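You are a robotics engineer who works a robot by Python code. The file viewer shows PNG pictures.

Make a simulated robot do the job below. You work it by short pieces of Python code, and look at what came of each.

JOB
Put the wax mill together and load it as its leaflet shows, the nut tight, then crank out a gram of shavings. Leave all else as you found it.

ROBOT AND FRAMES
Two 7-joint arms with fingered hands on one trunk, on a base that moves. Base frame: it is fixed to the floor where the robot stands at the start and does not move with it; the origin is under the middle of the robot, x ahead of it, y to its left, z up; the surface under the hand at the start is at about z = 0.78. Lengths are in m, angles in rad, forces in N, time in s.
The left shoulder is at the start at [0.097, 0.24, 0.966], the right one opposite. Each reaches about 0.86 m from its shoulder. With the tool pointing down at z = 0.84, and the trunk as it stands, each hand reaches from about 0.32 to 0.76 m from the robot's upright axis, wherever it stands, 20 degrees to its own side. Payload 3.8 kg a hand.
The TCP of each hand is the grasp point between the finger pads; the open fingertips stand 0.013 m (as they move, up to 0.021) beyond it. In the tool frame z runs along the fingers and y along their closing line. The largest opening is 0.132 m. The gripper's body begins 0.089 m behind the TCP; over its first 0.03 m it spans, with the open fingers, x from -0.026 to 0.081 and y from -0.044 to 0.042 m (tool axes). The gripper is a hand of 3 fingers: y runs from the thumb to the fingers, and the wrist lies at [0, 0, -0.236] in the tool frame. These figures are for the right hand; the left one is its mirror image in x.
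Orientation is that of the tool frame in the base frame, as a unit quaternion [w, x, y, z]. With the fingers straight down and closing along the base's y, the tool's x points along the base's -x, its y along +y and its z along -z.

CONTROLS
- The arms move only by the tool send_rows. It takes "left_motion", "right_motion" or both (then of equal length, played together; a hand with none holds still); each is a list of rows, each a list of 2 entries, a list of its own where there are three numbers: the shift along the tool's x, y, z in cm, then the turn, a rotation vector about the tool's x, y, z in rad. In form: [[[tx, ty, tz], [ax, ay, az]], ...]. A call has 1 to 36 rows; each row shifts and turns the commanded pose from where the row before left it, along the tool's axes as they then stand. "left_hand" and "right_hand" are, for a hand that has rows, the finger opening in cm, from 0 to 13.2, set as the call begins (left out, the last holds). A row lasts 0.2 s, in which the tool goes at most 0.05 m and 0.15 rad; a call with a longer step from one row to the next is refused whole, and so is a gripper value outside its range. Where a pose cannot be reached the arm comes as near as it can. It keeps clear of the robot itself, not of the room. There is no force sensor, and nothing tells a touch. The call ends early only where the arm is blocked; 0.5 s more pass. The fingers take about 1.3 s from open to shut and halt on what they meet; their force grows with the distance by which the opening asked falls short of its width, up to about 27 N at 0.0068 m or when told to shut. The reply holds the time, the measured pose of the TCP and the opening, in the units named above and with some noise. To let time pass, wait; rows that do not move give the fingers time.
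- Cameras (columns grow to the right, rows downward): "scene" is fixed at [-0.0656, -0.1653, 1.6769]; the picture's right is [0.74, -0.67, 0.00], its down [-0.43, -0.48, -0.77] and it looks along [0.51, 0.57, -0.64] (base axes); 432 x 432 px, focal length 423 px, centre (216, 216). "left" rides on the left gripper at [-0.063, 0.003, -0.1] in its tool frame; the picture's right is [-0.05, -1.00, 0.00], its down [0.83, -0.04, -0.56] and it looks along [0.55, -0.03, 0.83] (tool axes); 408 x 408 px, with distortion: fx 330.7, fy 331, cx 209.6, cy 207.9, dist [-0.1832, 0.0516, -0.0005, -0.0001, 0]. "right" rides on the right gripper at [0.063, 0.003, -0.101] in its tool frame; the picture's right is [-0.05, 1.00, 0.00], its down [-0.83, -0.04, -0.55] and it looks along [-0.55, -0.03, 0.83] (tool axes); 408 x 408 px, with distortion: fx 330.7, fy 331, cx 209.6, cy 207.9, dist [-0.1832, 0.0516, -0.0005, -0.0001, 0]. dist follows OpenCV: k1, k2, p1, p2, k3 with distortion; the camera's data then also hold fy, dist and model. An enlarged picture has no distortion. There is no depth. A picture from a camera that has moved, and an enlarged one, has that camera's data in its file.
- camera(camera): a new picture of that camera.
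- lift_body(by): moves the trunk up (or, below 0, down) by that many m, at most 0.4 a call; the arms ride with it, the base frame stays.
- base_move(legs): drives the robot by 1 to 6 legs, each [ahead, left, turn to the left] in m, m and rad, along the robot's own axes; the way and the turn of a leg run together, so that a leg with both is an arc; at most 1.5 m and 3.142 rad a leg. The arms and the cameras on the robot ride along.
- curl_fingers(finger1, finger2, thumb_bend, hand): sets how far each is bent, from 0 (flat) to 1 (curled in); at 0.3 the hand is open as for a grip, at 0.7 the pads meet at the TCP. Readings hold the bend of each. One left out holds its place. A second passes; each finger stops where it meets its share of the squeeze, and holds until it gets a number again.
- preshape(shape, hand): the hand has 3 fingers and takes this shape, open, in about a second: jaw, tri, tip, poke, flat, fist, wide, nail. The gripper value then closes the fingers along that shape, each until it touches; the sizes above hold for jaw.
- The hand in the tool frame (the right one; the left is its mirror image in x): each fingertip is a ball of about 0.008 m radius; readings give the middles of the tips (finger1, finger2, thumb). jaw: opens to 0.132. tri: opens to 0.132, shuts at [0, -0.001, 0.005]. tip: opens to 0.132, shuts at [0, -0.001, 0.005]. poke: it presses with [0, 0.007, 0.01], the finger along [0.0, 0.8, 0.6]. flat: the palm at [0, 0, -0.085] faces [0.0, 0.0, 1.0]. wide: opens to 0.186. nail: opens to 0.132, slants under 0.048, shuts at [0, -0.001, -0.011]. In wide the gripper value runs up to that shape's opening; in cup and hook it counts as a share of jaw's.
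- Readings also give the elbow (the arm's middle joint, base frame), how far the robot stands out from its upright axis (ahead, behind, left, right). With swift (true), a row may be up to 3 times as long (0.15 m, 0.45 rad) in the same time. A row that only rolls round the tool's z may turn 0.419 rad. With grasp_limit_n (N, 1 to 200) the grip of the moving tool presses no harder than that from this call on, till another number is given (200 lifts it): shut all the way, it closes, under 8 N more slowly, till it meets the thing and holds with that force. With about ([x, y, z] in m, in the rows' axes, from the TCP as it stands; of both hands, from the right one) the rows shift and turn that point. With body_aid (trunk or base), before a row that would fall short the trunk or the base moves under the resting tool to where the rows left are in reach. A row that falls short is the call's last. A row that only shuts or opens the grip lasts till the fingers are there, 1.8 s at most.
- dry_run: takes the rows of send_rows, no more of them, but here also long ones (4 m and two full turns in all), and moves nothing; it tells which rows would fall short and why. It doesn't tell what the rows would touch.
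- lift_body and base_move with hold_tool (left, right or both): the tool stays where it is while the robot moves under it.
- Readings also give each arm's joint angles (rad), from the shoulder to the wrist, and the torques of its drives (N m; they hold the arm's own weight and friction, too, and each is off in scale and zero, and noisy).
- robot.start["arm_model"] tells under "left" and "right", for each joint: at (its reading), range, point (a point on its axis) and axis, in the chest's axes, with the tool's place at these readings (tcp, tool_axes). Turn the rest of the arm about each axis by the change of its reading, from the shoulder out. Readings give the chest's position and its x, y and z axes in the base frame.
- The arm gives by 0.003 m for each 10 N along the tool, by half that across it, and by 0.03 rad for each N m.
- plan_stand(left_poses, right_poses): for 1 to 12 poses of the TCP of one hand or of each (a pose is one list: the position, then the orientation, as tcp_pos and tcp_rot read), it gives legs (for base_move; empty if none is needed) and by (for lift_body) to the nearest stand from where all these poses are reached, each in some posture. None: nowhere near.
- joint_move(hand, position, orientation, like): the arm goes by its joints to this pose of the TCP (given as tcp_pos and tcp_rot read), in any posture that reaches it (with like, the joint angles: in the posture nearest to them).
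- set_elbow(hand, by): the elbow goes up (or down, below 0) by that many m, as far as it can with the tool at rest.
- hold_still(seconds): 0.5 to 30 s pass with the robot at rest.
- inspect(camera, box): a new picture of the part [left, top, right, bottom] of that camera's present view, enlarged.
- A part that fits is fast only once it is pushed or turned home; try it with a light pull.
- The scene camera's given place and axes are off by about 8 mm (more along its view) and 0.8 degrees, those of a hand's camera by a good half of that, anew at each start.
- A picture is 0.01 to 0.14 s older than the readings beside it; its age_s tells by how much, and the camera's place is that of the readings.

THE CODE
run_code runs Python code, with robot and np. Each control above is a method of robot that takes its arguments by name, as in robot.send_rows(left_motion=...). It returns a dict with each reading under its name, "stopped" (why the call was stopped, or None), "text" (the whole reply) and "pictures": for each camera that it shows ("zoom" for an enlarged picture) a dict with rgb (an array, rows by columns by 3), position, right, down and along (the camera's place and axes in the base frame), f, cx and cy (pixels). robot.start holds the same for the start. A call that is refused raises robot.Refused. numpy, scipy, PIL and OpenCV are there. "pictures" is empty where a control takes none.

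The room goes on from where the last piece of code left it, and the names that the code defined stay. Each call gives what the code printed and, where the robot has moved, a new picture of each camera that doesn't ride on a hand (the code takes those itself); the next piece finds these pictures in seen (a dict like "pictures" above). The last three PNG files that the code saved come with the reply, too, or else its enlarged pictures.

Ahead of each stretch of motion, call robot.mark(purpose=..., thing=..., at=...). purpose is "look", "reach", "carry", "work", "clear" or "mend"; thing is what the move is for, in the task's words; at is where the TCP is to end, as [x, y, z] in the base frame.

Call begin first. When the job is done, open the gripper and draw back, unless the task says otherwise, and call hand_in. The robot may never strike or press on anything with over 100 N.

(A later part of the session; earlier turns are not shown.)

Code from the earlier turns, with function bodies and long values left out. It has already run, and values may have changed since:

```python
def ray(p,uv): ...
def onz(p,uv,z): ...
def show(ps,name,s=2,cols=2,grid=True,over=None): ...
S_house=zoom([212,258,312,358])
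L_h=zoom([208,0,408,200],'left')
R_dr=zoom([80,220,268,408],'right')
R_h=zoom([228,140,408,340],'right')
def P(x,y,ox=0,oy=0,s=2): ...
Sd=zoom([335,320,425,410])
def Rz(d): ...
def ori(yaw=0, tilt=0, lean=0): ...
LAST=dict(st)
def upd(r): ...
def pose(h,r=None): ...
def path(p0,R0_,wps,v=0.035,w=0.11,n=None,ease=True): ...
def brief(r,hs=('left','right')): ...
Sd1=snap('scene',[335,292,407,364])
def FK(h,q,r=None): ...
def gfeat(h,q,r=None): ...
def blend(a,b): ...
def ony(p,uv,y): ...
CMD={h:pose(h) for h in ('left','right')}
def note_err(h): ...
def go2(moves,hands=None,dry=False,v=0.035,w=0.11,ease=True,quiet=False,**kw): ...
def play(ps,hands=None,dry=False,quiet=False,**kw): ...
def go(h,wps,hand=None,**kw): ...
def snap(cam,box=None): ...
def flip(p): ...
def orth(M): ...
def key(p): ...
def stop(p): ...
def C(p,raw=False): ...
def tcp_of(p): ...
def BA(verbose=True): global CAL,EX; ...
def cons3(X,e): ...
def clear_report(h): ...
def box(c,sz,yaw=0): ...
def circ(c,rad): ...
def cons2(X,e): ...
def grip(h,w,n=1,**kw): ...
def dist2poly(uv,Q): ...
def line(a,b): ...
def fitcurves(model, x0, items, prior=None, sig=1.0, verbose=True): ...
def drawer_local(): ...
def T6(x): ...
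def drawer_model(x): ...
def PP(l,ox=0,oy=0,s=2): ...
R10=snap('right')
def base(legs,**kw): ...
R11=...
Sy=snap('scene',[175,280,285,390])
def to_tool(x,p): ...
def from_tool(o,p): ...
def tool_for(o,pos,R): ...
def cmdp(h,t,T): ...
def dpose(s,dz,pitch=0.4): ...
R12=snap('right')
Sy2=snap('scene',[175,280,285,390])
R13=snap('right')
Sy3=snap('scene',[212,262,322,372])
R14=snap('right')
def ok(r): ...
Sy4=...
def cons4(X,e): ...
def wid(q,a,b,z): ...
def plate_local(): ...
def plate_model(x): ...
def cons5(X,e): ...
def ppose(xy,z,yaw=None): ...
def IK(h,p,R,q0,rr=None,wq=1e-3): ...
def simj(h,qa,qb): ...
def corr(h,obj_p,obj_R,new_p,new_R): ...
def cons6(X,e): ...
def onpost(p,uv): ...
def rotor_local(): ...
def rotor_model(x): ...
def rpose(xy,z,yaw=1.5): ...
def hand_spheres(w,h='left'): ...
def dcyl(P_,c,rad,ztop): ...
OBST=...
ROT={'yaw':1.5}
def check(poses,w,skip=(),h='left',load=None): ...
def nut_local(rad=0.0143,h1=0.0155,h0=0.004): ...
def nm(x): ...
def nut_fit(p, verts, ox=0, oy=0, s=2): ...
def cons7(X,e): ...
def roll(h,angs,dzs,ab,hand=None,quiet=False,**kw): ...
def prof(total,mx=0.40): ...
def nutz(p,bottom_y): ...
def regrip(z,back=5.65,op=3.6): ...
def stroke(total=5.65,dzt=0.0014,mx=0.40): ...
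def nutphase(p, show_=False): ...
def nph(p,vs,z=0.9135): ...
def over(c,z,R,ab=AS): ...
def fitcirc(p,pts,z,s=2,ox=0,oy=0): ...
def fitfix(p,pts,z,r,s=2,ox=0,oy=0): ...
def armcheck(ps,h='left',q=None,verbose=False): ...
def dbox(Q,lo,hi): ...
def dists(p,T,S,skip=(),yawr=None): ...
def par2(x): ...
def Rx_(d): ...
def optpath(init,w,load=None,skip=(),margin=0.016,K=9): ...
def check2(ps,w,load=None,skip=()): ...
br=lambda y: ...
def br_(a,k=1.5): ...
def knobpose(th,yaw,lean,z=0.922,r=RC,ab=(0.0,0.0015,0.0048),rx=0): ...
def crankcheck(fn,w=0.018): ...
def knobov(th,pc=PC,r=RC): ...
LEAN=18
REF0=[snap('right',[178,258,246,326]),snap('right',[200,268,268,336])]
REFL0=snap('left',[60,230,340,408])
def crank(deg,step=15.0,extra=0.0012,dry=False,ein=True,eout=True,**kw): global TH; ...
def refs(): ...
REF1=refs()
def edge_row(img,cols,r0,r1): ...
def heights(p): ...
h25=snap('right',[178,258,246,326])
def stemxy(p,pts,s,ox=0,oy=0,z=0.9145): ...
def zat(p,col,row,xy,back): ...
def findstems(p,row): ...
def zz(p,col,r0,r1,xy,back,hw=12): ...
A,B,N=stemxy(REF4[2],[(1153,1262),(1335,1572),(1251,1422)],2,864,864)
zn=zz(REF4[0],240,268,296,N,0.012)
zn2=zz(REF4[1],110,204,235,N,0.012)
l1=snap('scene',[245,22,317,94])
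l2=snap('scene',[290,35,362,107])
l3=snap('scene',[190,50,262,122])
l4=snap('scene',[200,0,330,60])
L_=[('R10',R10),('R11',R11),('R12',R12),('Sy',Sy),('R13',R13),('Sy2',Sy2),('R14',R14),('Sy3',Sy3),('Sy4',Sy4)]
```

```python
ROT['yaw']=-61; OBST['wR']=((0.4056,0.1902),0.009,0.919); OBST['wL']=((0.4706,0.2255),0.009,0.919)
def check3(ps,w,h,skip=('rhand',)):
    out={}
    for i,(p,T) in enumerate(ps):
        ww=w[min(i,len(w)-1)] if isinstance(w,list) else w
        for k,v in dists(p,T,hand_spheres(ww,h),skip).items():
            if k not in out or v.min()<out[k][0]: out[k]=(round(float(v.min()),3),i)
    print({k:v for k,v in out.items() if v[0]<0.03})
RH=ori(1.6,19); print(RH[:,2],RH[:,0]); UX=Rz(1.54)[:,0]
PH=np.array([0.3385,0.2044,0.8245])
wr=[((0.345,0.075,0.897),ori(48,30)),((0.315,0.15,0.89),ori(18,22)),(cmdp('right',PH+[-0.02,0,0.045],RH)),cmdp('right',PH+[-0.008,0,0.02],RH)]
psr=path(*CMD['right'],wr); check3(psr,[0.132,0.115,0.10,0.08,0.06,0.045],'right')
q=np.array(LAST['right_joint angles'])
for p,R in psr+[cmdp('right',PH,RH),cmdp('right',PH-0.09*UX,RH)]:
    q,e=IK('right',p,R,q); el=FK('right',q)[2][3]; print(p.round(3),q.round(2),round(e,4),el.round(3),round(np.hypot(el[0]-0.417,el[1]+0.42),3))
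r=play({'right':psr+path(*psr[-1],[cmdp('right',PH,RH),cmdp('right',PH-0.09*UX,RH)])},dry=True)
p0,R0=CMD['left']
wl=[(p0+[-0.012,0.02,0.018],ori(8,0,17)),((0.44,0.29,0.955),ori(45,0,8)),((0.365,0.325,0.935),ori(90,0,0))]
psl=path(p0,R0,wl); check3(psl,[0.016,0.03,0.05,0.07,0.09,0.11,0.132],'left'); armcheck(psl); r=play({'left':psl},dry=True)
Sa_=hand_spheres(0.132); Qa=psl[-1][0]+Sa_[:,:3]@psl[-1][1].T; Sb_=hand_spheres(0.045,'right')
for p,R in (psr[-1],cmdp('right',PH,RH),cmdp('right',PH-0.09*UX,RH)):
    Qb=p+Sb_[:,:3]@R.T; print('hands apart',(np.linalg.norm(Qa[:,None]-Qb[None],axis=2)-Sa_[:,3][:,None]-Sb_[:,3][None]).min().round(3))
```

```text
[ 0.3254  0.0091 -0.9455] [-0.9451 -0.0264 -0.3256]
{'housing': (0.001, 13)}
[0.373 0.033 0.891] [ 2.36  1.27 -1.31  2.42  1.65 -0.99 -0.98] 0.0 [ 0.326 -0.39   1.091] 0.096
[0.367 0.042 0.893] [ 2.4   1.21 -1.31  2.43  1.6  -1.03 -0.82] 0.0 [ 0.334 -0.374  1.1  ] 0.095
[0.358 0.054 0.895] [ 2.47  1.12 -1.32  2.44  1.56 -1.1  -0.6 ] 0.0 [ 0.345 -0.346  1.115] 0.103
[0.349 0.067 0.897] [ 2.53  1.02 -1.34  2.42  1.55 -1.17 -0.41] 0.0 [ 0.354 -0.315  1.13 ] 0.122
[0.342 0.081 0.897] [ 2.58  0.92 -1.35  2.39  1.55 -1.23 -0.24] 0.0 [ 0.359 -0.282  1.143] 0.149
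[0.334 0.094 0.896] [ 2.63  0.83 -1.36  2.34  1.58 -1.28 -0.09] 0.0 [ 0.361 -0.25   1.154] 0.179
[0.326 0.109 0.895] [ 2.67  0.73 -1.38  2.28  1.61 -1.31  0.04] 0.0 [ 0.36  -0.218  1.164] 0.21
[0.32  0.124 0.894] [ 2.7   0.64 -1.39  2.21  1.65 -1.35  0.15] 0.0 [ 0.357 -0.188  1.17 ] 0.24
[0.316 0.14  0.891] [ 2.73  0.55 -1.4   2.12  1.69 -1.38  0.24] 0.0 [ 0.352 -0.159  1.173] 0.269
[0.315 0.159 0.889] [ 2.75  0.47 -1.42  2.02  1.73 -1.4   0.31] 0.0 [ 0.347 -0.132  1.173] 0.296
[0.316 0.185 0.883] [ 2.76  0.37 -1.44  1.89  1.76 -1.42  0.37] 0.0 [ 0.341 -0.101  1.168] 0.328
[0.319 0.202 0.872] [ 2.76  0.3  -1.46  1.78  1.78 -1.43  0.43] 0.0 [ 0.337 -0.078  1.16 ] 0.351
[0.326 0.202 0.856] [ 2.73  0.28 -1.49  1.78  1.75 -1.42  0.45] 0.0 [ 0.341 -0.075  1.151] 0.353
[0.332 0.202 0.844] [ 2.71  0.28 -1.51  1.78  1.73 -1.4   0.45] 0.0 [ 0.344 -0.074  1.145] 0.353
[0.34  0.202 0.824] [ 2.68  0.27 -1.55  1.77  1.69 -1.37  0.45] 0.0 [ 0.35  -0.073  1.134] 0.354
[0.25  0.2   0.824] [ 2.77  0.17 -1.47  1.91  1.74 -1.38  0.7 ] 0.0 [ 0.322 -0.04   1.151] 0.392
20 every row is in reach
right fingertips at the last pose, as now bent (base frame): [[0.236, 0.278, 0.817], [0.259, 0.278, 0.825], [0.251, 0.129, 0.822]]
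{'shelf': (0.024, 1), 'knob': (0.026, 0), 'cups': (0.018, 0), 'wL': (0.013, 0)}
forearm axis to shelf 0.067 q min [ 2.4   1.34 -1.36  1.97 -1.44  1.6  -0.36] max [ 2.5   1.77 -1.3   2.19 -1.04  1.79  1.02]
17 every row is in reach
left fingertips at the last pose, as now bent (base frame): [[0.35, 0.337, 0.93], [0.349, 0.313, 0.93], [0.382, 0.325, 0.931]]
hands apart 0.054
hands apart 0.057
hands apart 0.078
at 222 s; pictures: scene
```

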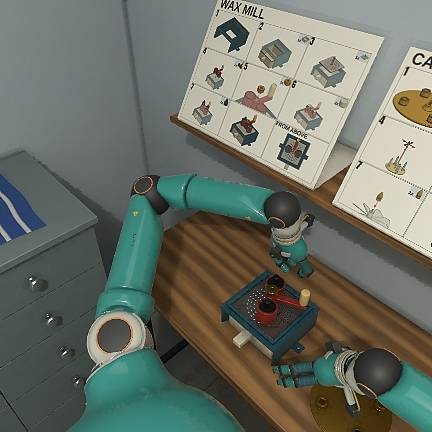

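```python
PH=np.array([0.339,0.2044,0.8245])
wr=[((0.345,0.075,0.897),ori(48,30)),((0.310,0.15,0.885),ori(18,22)),(cmdp('right',PH+[-0.032,0,0.03],RH)),cmdp('right',PH+[-0.014,0,0.005],RH)]
wl=[(p0+[-0.012,0.018,0.022],ori(8,0,17)),((0.44,0.29,0.958),ori(45,0,8)),((0.358,0.318,0.935),ori(90,0,0))]
psr=path(*CMD['right'],wr,n=18); psl=path(p0,R0,wl,n=18)
check3(psr,[0.132,0.115,0.10,0.08,0.06,0.045],'right'); check3(psl,[0.03,0.05,0.07,0.09,0.11,0.132],'left')
r=play({'left':psl,'right':psr},dry=True); assert ok(r)
OBSR=(CMD['right'][0].copy(),CMD['right'][1].copy())
robot.mark(purpose='reach',thing='drawer',at=[float(v) for v in PH])
r=play({'left':psl,'right':psr},{'left':13.2,'right':4.5})
a=snap('left'); b=snap('right')
hb=np.array([[0.324,0.194,0.828],[0.324,0.216,0.828],[0.369,0.217,0.828],[0.369,0.195,0.828],[0.324,0.194,0.828]])
show([C(a),C(b)],'a.png',s=2,over=[hb])
```

```text
{'housing': (0.007, 17)}
{'shelf': (0.023, 1), 'knob': (0.024, 0), 'cups': (0.019, 0), 'wL': (0.014, 0)}
18 every row is in reach
left fingertips at the last pose, as now bent (base frame): [[0.343, 0.33, 0.93], [0.342, 0.306, 0.93], [0.375, 0.318, 0.931]]
right fingertips at the last pose, as now bent (base frame): [[0.312, 0.28, 0.822], [0.335, 0.28, 0.83], [0.328, 0.131, 0.827]]
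t 226.3 stopped None
  left [0.3569 0.319  0.9353] z [-0.      0.0028 -1.    ] x [ 0.0028 -1.     -0.0028] w 0.1314 el [0.1966, 0.5564, 1.0934] 
    q [2.468, 1.766, -1.307, 2.218, -1.028, 1.791, 1.058] tau [7.36, -2.28, 4.83, -3.68, 0.08, 0.12, 0.01]
  right [0.3257 0.2062 0.8315] z [ 0.3273  0.007  -0.9449] x [-0.9444 -0.0292 -0.3274] w 0.0439 el [0.3589, -0.0711, 1.1127] 
    q [2.604, 0.241, -1.436, 1.782, 1.63, -1.501, 0.494] tau [11.93, 5.43, 5.96, -3.36, -0.31, -0.06, 0.01]
    err [-0.0011  0.001   0.0003  0.0028  0.      0.0028] tau resid [ 0.1 -1.4 -0.2 -0.8  0.1  0.1  0. ]
    err [-0.0003  0.0039  0.002  -0.0009 -0.003  -0.001 ] tau resid [ 0.4 -0.7 -0.3 -1.2 -0.3 -0.1  0. ]
at 226 s; pictures: scene, a.png
```

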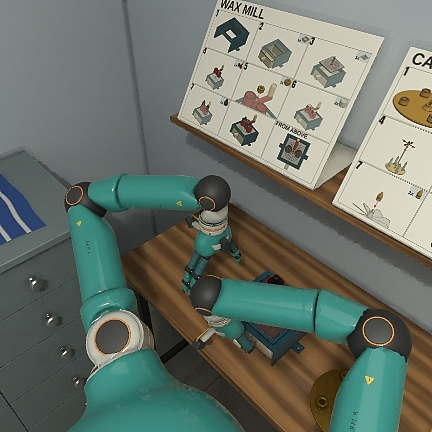

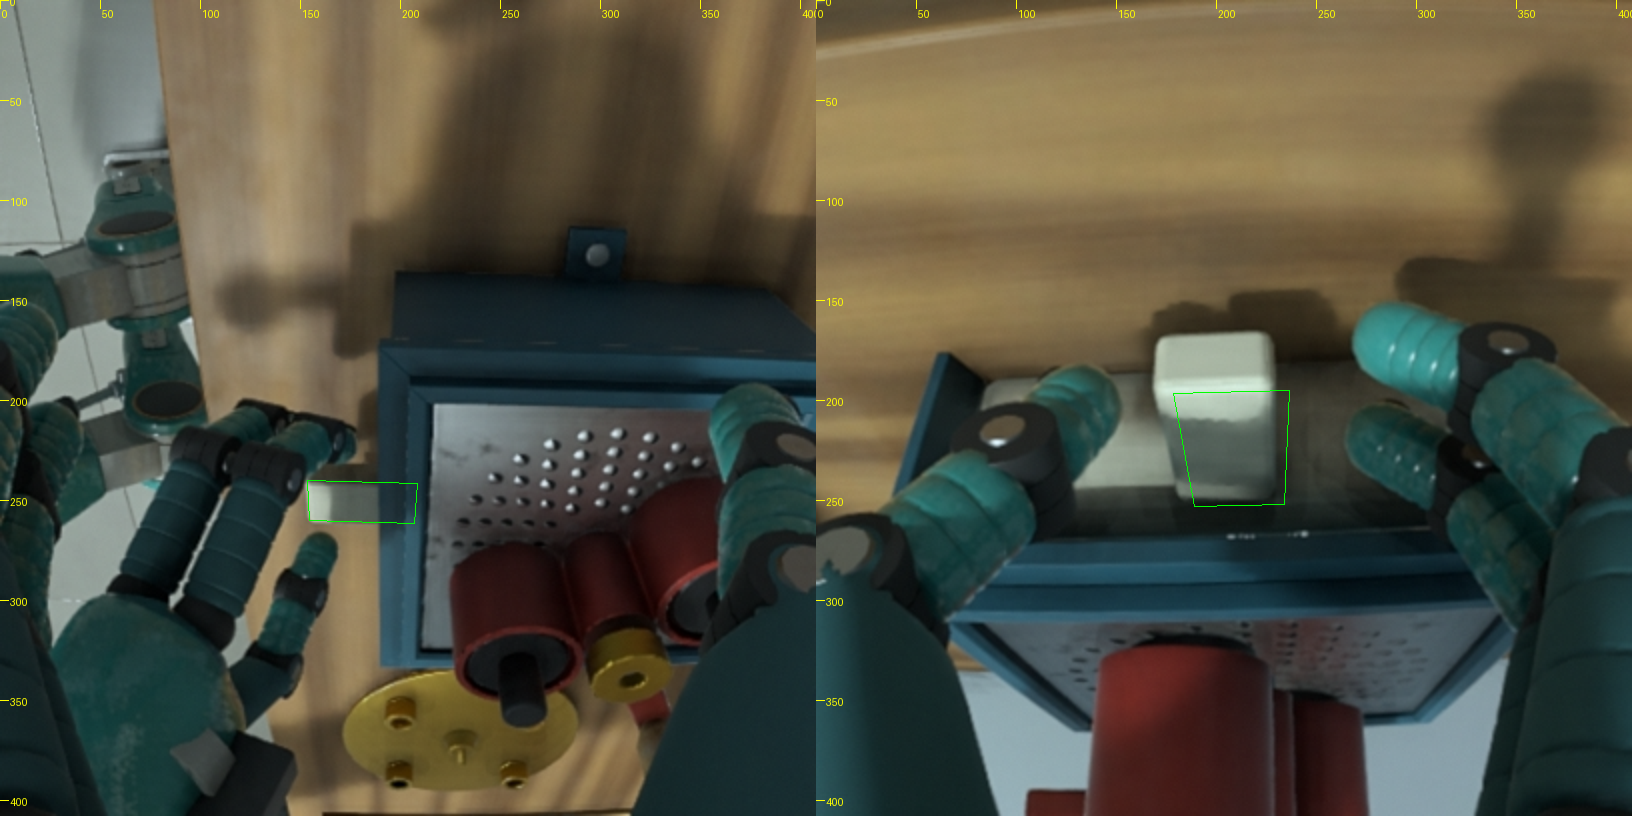

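```python
b=snap('right',[170,232,270,300])
show([br_(b,2.2)],'a.png',s=3)
```

```text
at 226 s; pictures: a.png
```

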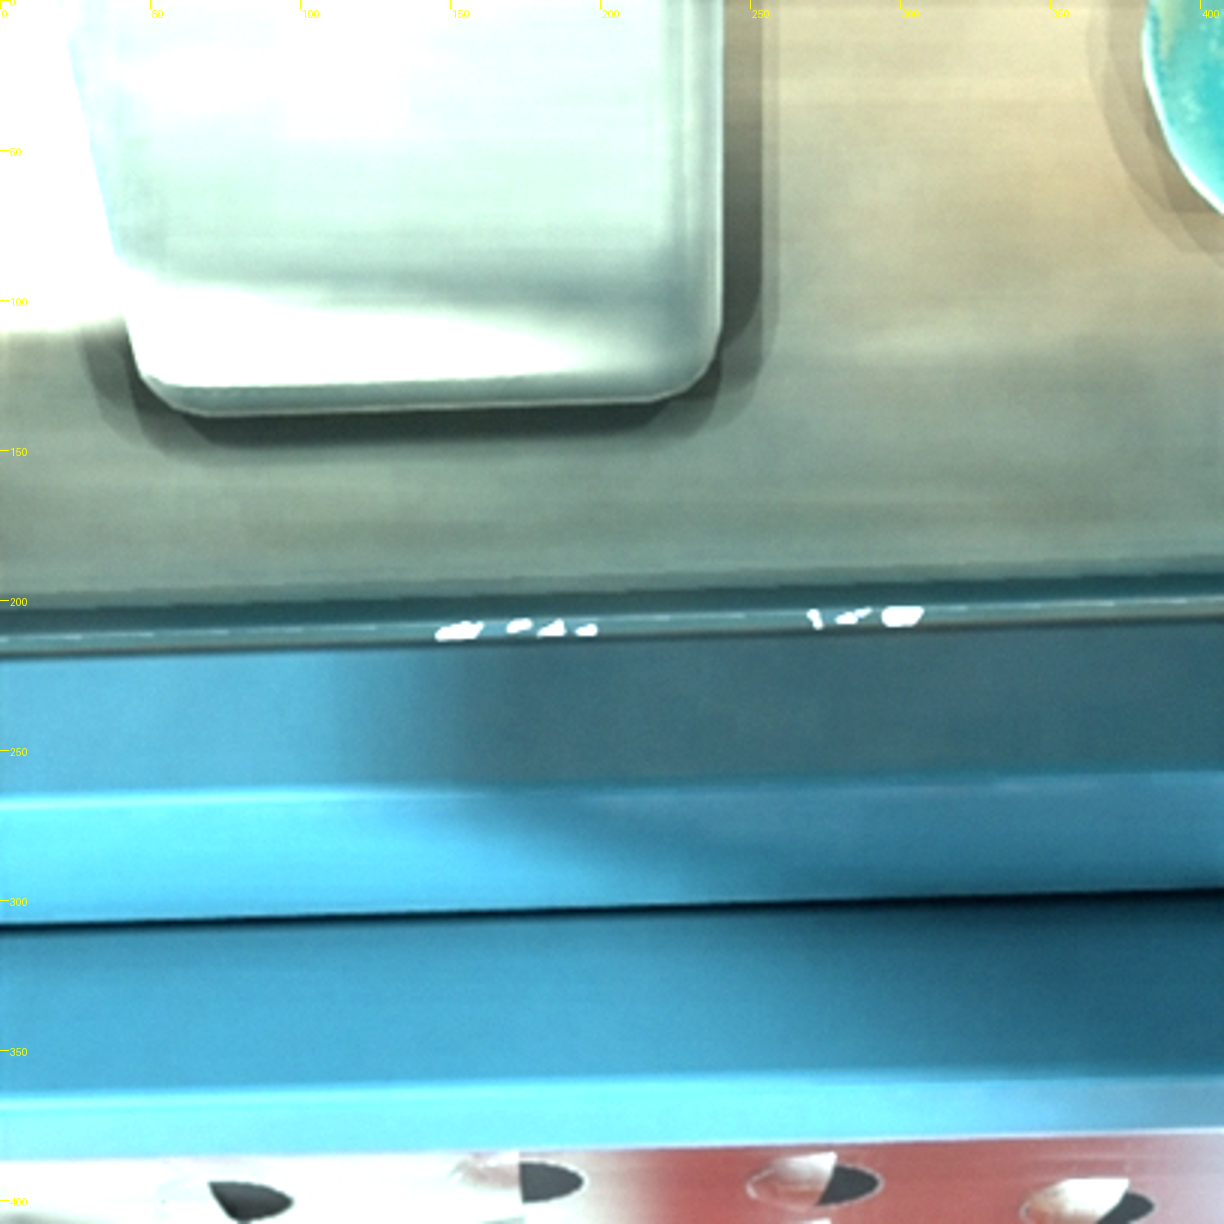

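```python
pr,Rr=CMD['right']
PG=pr+np.array([0.0135,-0.0026,-0.0062])
go('right',[(PG,Rr)],v=0.008)
grip('right',0.0,grasp_limit_n=14)
b0=snap('right')
robot.mark(purpose='look',thing='shavings',at=[float(v) for v in PH-0.09*UX])
go('right',[(PG-0.09*UX,Rr)],v=0.014)
a=snap('left'); b=snap('right'); a2=snap('left',[100,170,230,330])
show([C(b0),C(b),C(a),C(a2)],'a.png',s=2)
```

```text
t 227.4 stopped None
  right [0.3376 0.2029 0.8236] z [ 0.3273  0.007  -0.9449] x [-0.9444 -0.0292 -0.3274] w 0.0439 el [0.3615, -0.0697, 1.1018] 
    q [2.585, 0.258, -1.452, 1.777, 1.611, -1.492, 0.468] tau [11.8, 5.38, 6.03, -3.55, -0.35, -0.04, -0.03]
    err [-0.0019  0.0032  0.0003 -0.0009 -0.003  -0.001 ] tau resid [-0.1 -0.6 -0.3 -1.5 -0.3 -0.  -0. ]
t 228.9 stopped None
  right [0.3373 0.2033 0.8237] z [ 0.3273  0.007  -0.9449] x [-0.9444 -0.0292 -0.3274] w 0.0188 el [0.3615, -0.0697, 1.1018] 
    q [2.585, 0.258, -1.45, 1.777, 1.611, -1.492, 0.468] tau [11.8, 5.62, 5.91, -3.26, -0.19, -0.28, -0.01]
    err [-0.0022  0.0036  0.0004 -0.0009 -0.003  -0.001 ] tau resid [-0.1 -0.4 -0.4 -1.2 -0.2 -0.3 -0. ]
t 231.0 stopped None
  right [0.2487 0.2024 0.8238] z [ 0.3292  0.007  -0.9442] x [-0.9438 -0.0292 -0.3293] w 0.0197 el [0.3345, -0.0355, 1.1209] 
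    q [2.662, 0.145, -1.391, 1.908, 1.665, -1.51, 0.724] tau [10.36, 6.13, 5.99, -3.34, -0.07, -0.12, -0.03]
    err [-0.0008  0.0051  0.0005 -0.0009 -0.005  -0.001 ] tau resid [ 0.6 -0.5 -0.1 -1.2 -0.1 -0.1 -0. ]
at 231 s; pictures: scene, a.png
```

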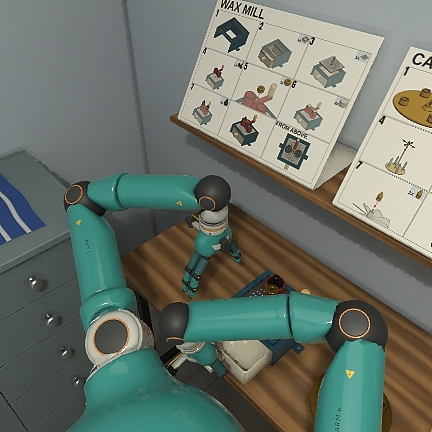

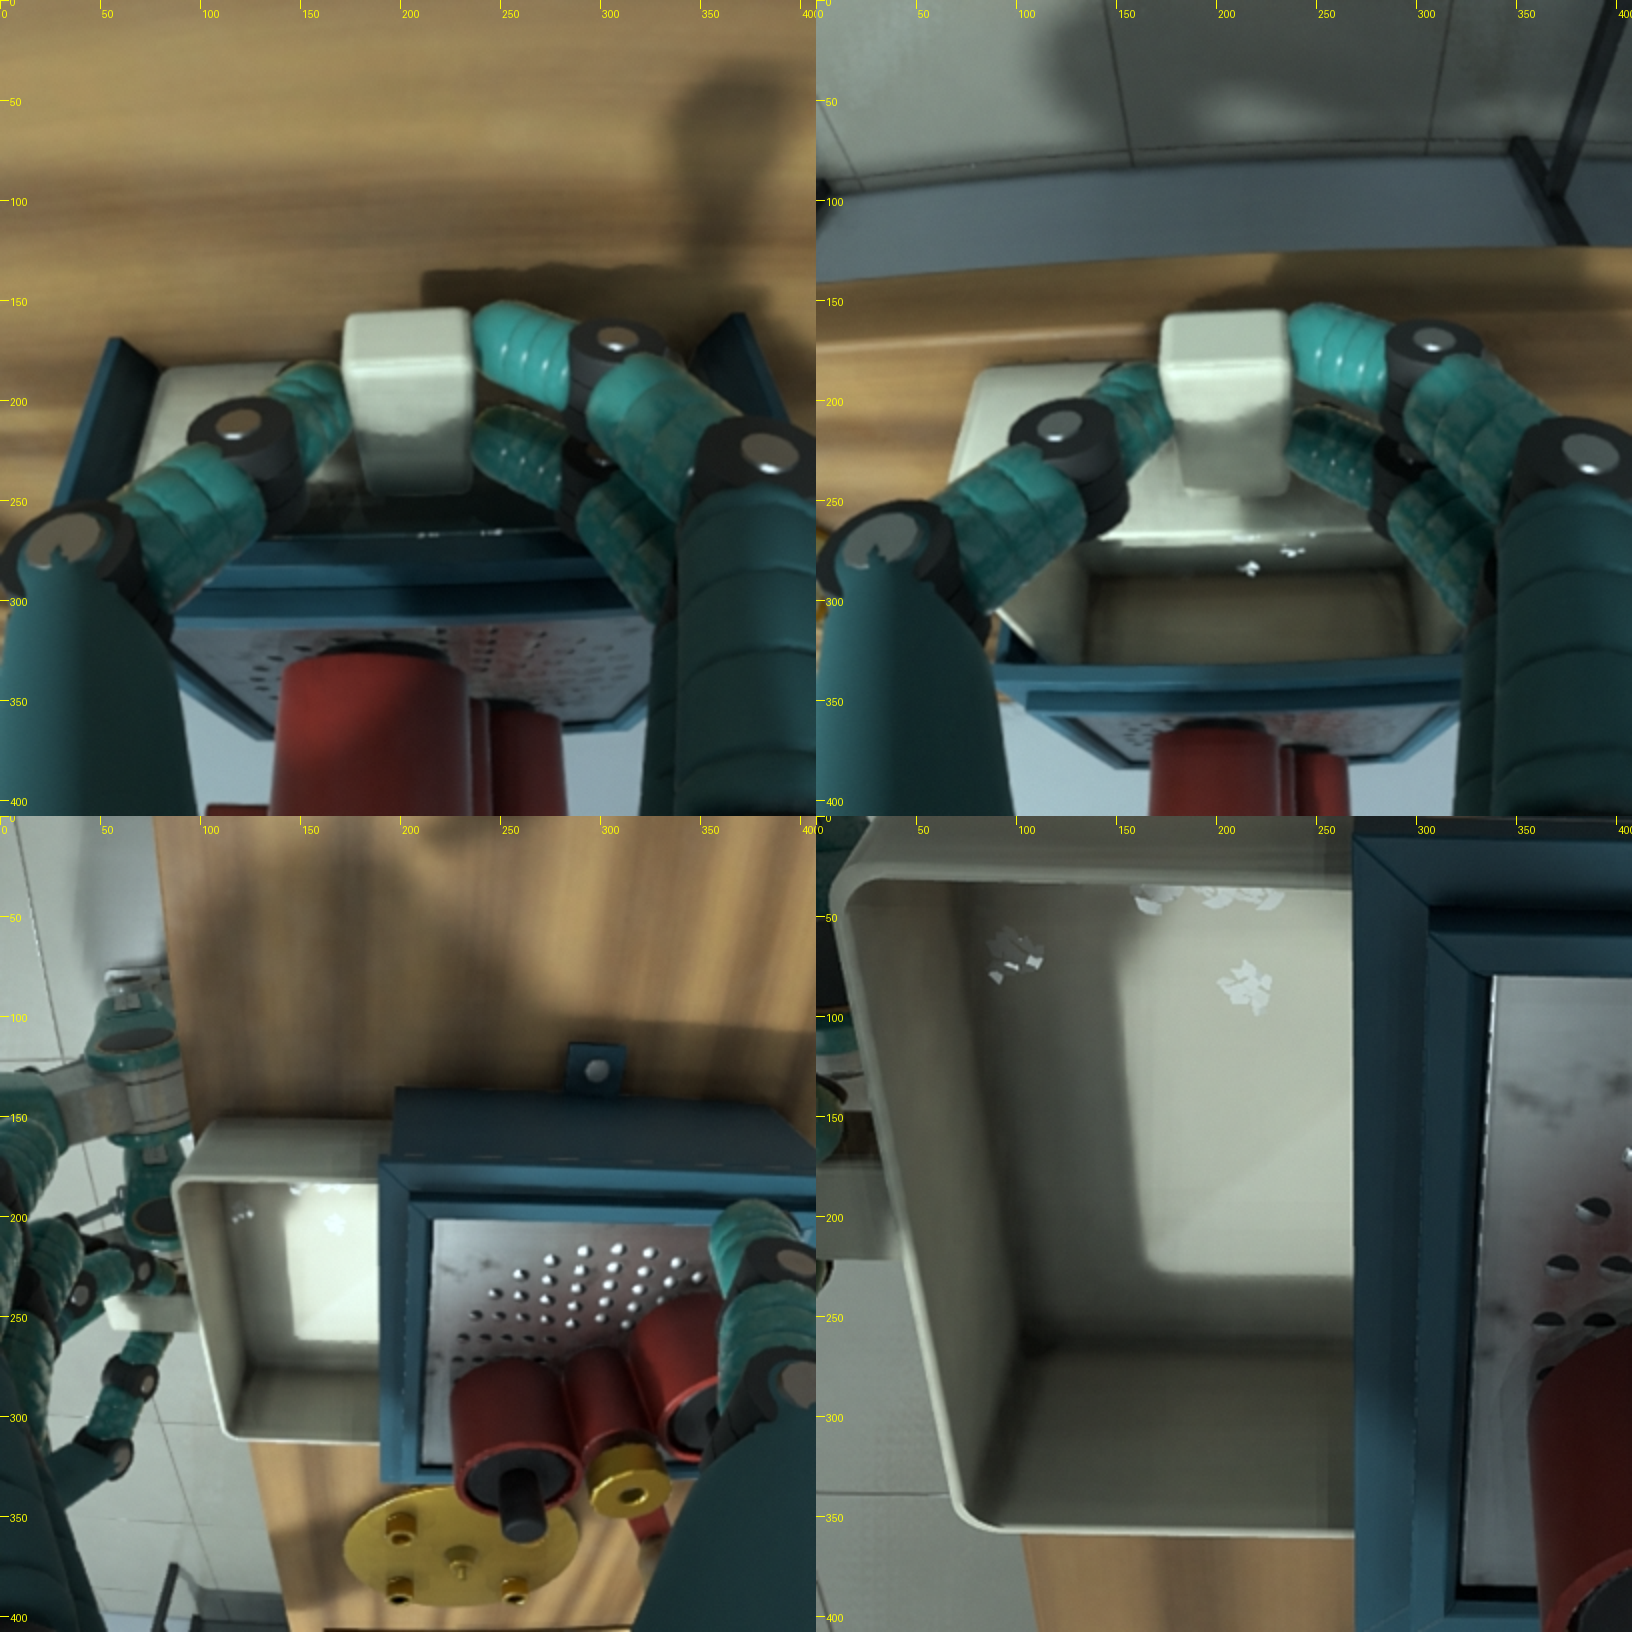

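```python
z1=snap('left',[108,170,176,238]); z2=snap('right',[195,250,263,318]); z3=snap('right',[125,235,315,330]); z4=snap('scene',[212,318,284,390])
def stretch(p,lo=1,hi=99.8):
    q=dict(C(p)); x=p['rgb'].astype(float); a_,b_=np.percentile(x,[lo,hi]); q['rgb']=np.clip((x-a_)/(b_-a_)*255,0,255).astype(np.uint8); return q
show([stretch(z1),stretch(z2),stretch(z3),stretch(z4)],'a.png',s=2.2,cols=2)
print('px/mm at floor',z1['f']/np.linalg.norm(C(z1)['position']-[0.32,0.235,0.784])/1000)
```

```text
px/mm at floor 6.430332337958727
at 231 s; pictures: a.png
```

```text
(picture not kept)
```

```python
sh=0.089*UX
def mp(p,pts,ox,oy,s=2.2,z=0.7845): return [((onz(C(p),P(x,y,ox,oy,s),z)+sh)[:2]-[0.4395,0.2071]).round(3).tolist() for x,y in pts]
print('left',mp(z1,[(180,365),(782,450),(555,200),(700,190),(830,195)],0,0))
print('left edge',mp(z1,[(100,175),(880,192)],0,0),mp(a2,[(1350,900),(1350,1300)],816,816,2))
print('right',mp(z2,[(1228,435),(1505,320),(1210,230),(1605,205)],950,0),mp(z3,[(270,1402)],0,950))
print('right edge',mp(z2,[(960,232),(1840,210)],950,0))
print('scene',mp(z4,[(1210,1278),(1388,1265),(1060,1255)],950,950))
print('scene edge',mp(z4,[(1000,1262),(1560,1240)],950,950))
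```

```text
left [[-0.062, 0.023], [-0.02, 0.018], [-0.035, 0.038], [-0.025, 0.039], [-0.016, 0.039]]
left edge [[-0.066, 0.038], [-0.013, 0.04]] [[-0.0, 0.038], [0.002, -0.06]]
right [[0.063, 0.001], [0.046, 0.019], [0.032, -0.0], [0.03, 0.024]] [[0.065, -0.029]]
right edge [[0.032, -0.015], [0.031, 0.038]]
scene [[-0.019, 0.021], [0.007, 0.001], [-0.036, 0.042]]
scene edge [[-0.045, 0.048], [0.035, -0.016]]
at 231 s; pictures: none, as the robot has not moved
```

```python
robot.mark(purpose='work',thing='drawer',at=[float(v) for v in PH])
go('right',[(PG-0.012*UX,Rr),(PG+0.0008*UX,Rr)],v=0.013)
b1=snap('right'); a1=snap('left',[130,190,250,310])
print(LAST['right_joint torques'])
show([C(b0),C(b1),C(a1)],'a.png',s=1.5,cols=3,over=[hb])
```

```text
t 233.1 stopped None
  right [0.337  0.2035 0.8247] z [ 0.3254  0.0076 -0.9455] x [-0.945  -0.0332 -0.3255] w 0.0197 el [0.3632, -0.0762, 1.1047] 
    q [2.569, 0.257, -1.447, 1.775, 1.6, -1.497, 0.466] tau [12.25, 6.51, 5.63, -4.35, -0.8, -0.55, -0.01]
    err [-0.0033  0.0038  0.0014 -0.0016 -0.0011  0.0029] tau resid [ 0.3  0.6 -0.7 -2.3 -0.8 -0.6 -0. ]
[12.25, 6.51, 5.63, -4.35, -0.8, -0.55, -0.01]
at 233 s; pictures: scene, a.png
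```

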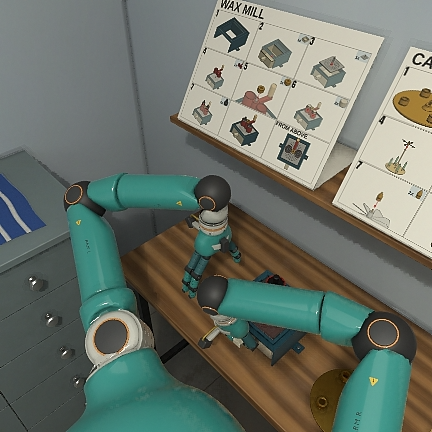

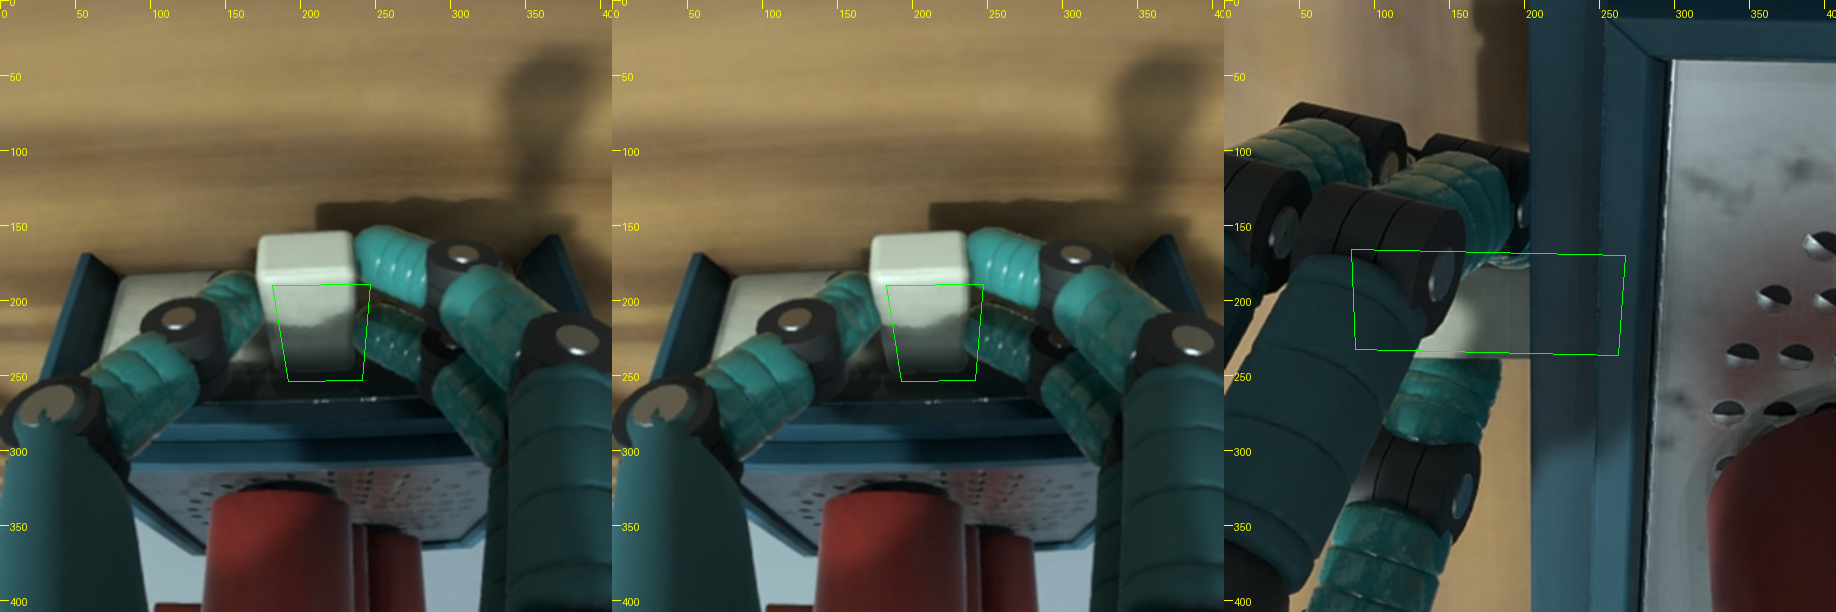

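```python
pr,Rr=CMD['right']
wr=[(pr,Rr),(pr+[-0.014,0,0.004],Rr),(pr+[-0.032,0,0.03],Rr),((0.310,0.148,0.885),ori(18,22)),((0.340,0.078,0.897),ori(48,30)),(OBSR[0]+[-0.004,0.004,0.002],OBSR[1])]
psr=[(pr,Rr)]+path(pr,Rr,wr[1:],v=0.035,w=0.12); check3(psr[3:],[0.07,0.085,0.10],'right')
r=play({'right':psr},dry=True); assert ok(r)
robot.mark(purpose='clear',thing='drawer',at=[float(v) for v in psr[-1][0]])
r=play({'right':psr},{'right':10.0},grasp_limit_n=200); clear_report('right')
k1=snap('right',[110,240,250,380]); k2=snap('scene',[245,255,325,335]); lf=snap('left',[200,230,380,408])
TK=np.radians(-61); PCm=np.array([0.4388,0.2072])
show([C(k1),C(k2),br_(lf,1.2)],'a.png',s=1.5,cols=3,over=knobov(TK,PCm,0.0745))
```

```text
{'housing': (0.029, 0)}
15 every row is in reach
right fingertips at the last pose, as now bent (base frame): [[0.351, 0.037, 0.883], [0.358, 0.055, 0.896], [0.388, 0.033, 0.89]]
t 238.0 stopped None
  right [0.3697 0.0376 0.8945] z [ 0.2     0.5421 -0.8161] x [-0.2798 -0.7667 -0.5778] w 0.1005 el [0.3401, -0.3899, 1.0602] 
    q [2.203, 1.229, -1.11, 2.412, 1.634, -1.091, -1.004] tau [10.0, 1.92, 5.33, -3.13, -0.32, 0.48, 0.0]
    err [-0.0025  0.0037  0.0025  0.0043 -0.0034 -0.001 ] tau resid [-0.4 -0.4  0.4 -0.9 -0.3  0.5  0. ]
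  elbow [ 0.338  -0.3887  1.0608] wrist [ 0.3223 -0.0912  1.0878] forearm axis to shelf 0.183 to rod 0.085
at 238 s; pictures: scene, a.png
```

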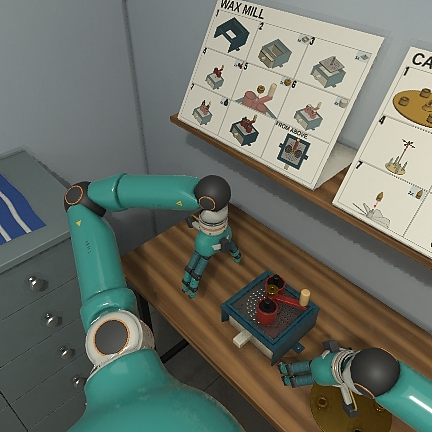

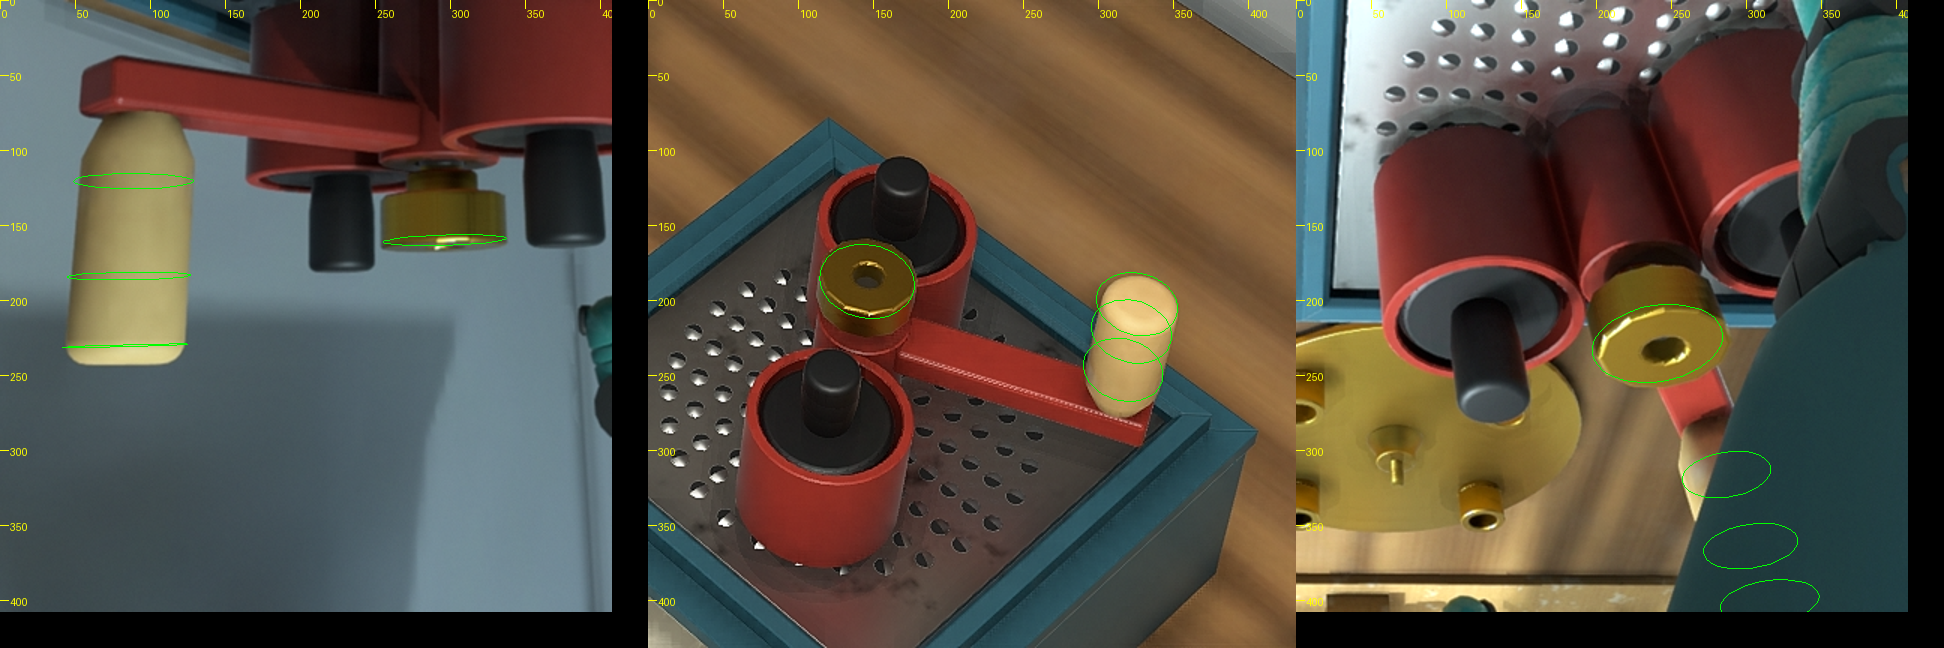

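```python
PC=np.array([0.4386,0.2058]); RC=0.0743; TH=np.radians(-61)
pk,Rk=cmdp('left',*knobpose(TH,0,LEAN))
p0,R0=CMD['left']
wp=[((0.385,0.285,0.955),ori(66,0,4)),((0.425,0.205,0.966),ori(28,0,12)),((0.452,0.153,0.962),ori(4,0,17)),(pk+[-0.008,0,0.017],Rk),(pk,Rk)]
ps=path(p0,R0,wp,v=0.032,w=0.125); check3(ps,[0.13,0.11,0.09,0.07,0.055,0.042],'left',skip=()); armcheck(ps); r=play({'left':ps},dry=True); assert ok(r)
Sa_=hand_spheres(0.042); Sb_=hand_spheres(0.10,'right'); Qb=pose('right')[0]+Sb_[:,:3]@pose('right')[1].T
def apart(pp): return min((np.linalg.norm((p+Sa_[:,:3]@R.T)[:,None]-Qb[None],axis=2)-Sa_[:,3][:,None]-Sb_[:,3][None]).min() for p,R in pp)
print('hands apart',apart(ps),apart([knobpose(np.radians(d),0,LEAN) for d in range(0,360,10)]))
robot.mark(purpose='mend',thing='crank',at=[float(v) for v in pk])
r=play({'left':ps},{'left':4.2})
a=snap('left',[110,90,290,270]); k1=snap('right',[90,230,250,390])
show([br_(a,1.1),C(k1)],'a.png',s=2,over=knobov(TK,PCm,0.0745)+[np.array([tcp_of(a)[0]+tcp_of(a)[1]@[0,0.0017,0.0048]])])
```

```text
{'knob': (0.009, 14), 'cups': (0.029, 15), 'arm': (0.013, 15), 'rhand': (0.005, 14), 'nut': (0.016, 15), 'wR': (0.029, 11), 'wL': (0.029, 15)}
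forearm axis to shelf 0.107 q min [ 2.44  1.16 -1.34  2.04 -1.43  1.63 -0.14] max [ 2.52  1.76 -1.24  2.21 -1.03  1.79  1.02]
16 every row is in reach
left fingertips at the last pose, as now bent (base frame): [[0.486, 0.215, 0.925], [0.464, 0.214, 0.918], [0.475, 0.066, 0.922]]
hands apart 0.08241090403773685 0.06418832145862893
t 241.6 stopped None
  left [0.4746 0.1409 0.9259] z [ 0.3062 -0.004  -0.952 ] x [-0.952  -0.0006 -0.3062] w 0.0423 el [0.3396, 0.4307, 1.1091] 
    q [2.447, 1.164, -1.297, 2.039, -1.422, 1.621, -0.141] tau [13.14, 1.3, 5.86, -3.07, -0.29, -0.11, 0.0]
    err [ 0.0013  0.0006 -0.0007 -0.003   0.0029 -0.0006] tau resid [ 1.  -0.6  0.  -0.5 -0.3 -0.1  0. ]
at 242 s; pictures: scene, a.png
```

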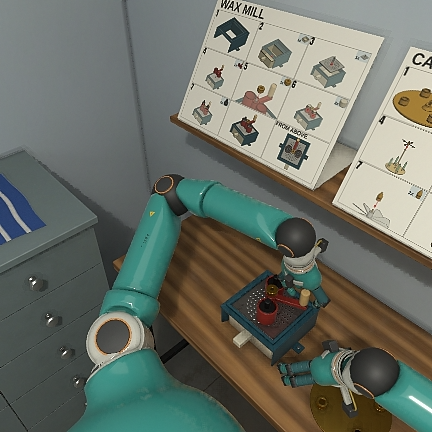

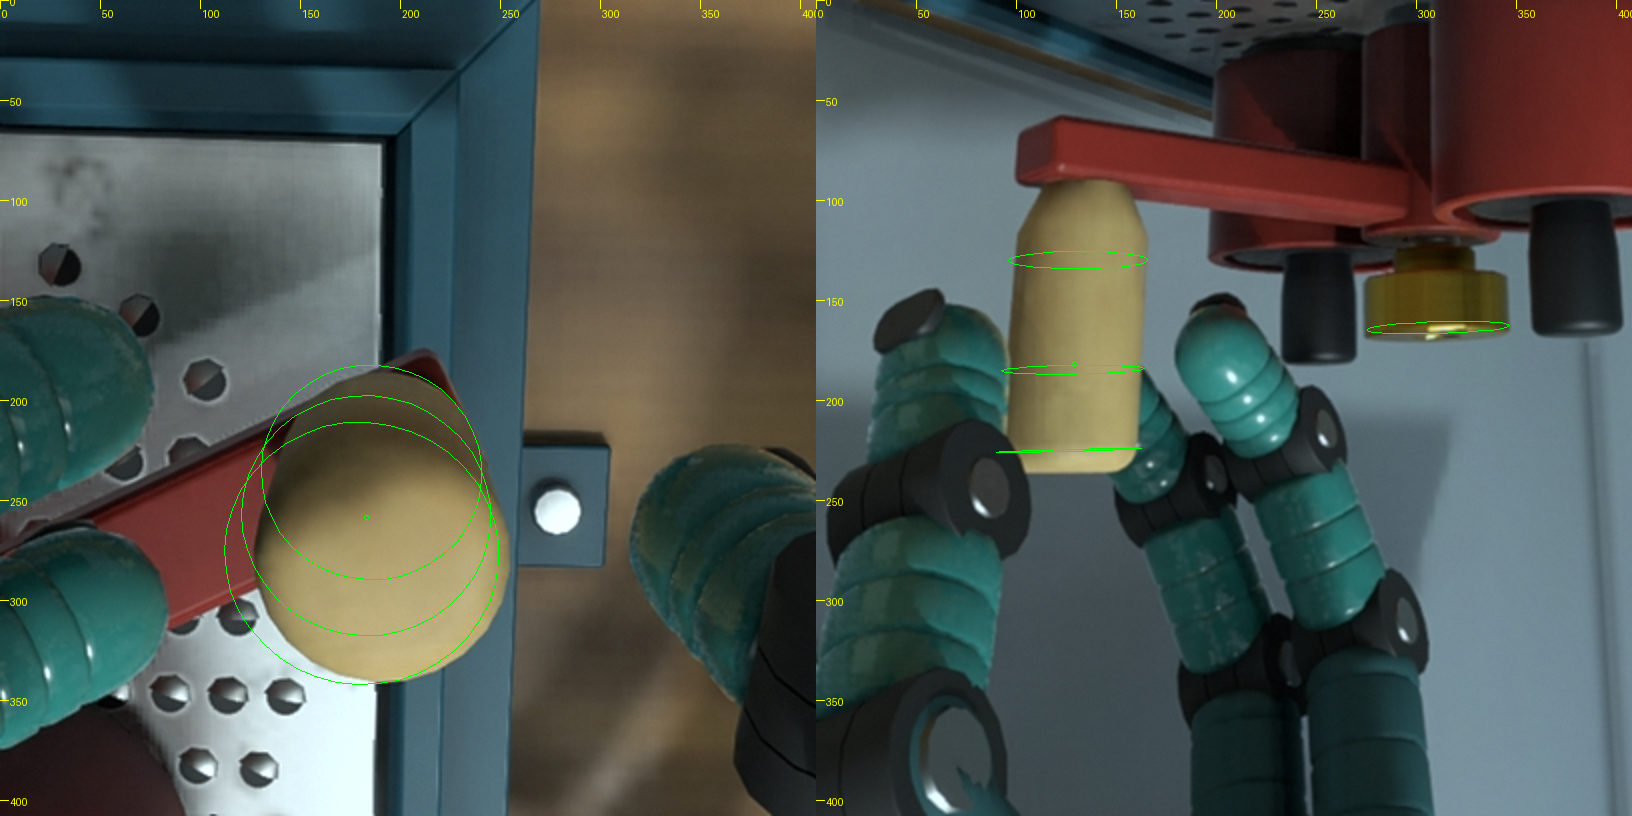

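```python
RC=0.0748; PC=np.array([0.4388,0.2057])
def held():
    p=snap('left',[110,90,290,270]); im=p['rgb'].astype(float); R_,G_,B_=im[...,0],im[...,1],im[...,2]
    m=(R_>G_)&(G_>B_*1.25)&(G_>R_*0.8)&(R_>70); m[:170]=0; m[370:]=0; m[:,:100]=0; m[:,290:]=0
    return p,int(m.sum())
robot.mark(purpose='work',thing='crank',at=[float(v) for v in knobpose(0,0,LEAN)[0]])
grip('left',1.15,quiet=True)
h0,n0=held(); print(LAST['left_fingertips'],n0)
r=crank(588.6,step=16.85,extra=0.0008); h1,n1=held(); print(np.degrees(TH)%360,LAST['left_fingertips'],n1)
k1=snap('right',[100,150,340,390])
show([h0,h1,k1],'a.png',s=1.5,cols=3)
```

```text
[[-0.0117, 0.0125, 0.004], [0.0115, 0.0146, 0.0045], [0.0002, -0.0129, 0.0023]] 14191
t 250.8 stopped None
  left [0.3635 0.2223 0.9264] z [ 0.3081  0.     -0.9514] x [-0.9514  0.     -0.3081] w 0.0113 el [0.2569, 0.516, 1.1114] 
    q [2.492, 1.525, -1.192, 2.456, -1.225, 1.63, -0.058] tau [7.97, -0.76, 4.22, -4.57, -0.35, -0.34, -0.07]
    err [-0.0011  0.0013 -0.0002  0.001   0.001  -0.    ] tau resid [ 0.2 -0.6  0.1 -1.  -0.3 -0.3 -0.1]
167.60000000000002 [[-0.0125, 0.0157, 0.0068], [0.0123, 0.0148, 0.0058], [-0.0009, -0.0153, 0.0056]] 17706
at 251 s; pictures: scene, a.png
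```

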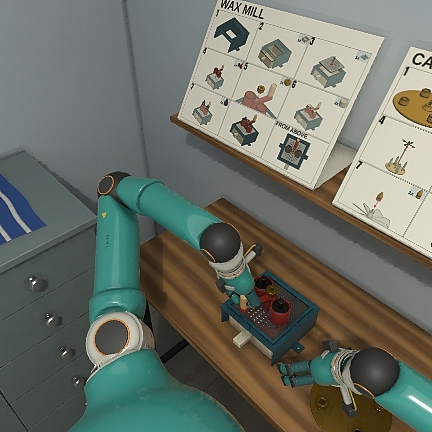

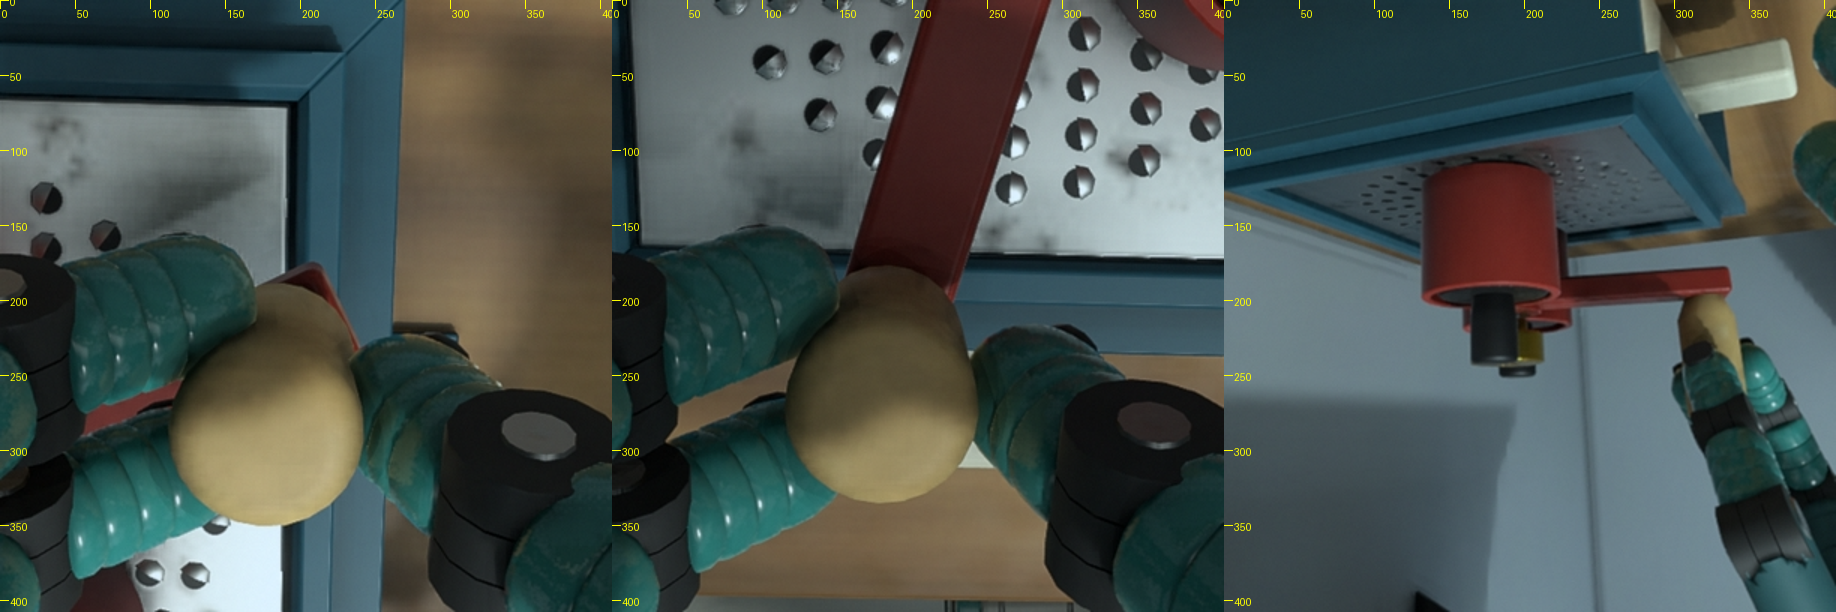

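```python
pics=[]
for i in range(2):
    r=crank(588.6,step=16.85,extra=0.0008); h,n=held(); print(np.degrees(TH)%360,LAST['left_fingertips'],n)
    pics+=[h,snap('right',[100,150,340,390])]
    if r['stopped'] or n<8000: break
show(pics,'a.png',s=1.8,cols=2)
```

```text
t 258.5 stopped None
  left [0.4982 0.249  0.925 ] z [ 0.3081 -0.0023 -0.9513] x [-0.9513  0.0017 -0.3081] w 0.012 el [0.2788, 0.5045, 1.0943] 
    q [2.379, 1.457, -1.309, 2.037, -1.428, 1.585, -0.447] tau [11.79, 0.92, 6.04, -2.9, 0.01, 0.03, -0.03]
    err [ 0.0002 -0.0001 -0.0016 -0.0007  0.001  -0.0023] tau resid [ 1.  -0.2  0.2 -0.5  0.   0.  -0. ]
36.200000000000045 [[-0.0117, 0.0133, 0.0051], [0.0118, 0.0131, 0.0047], [0.0, -0.0133, 0.0037]] 17
at 258 s; pictures: scene, a.png
```

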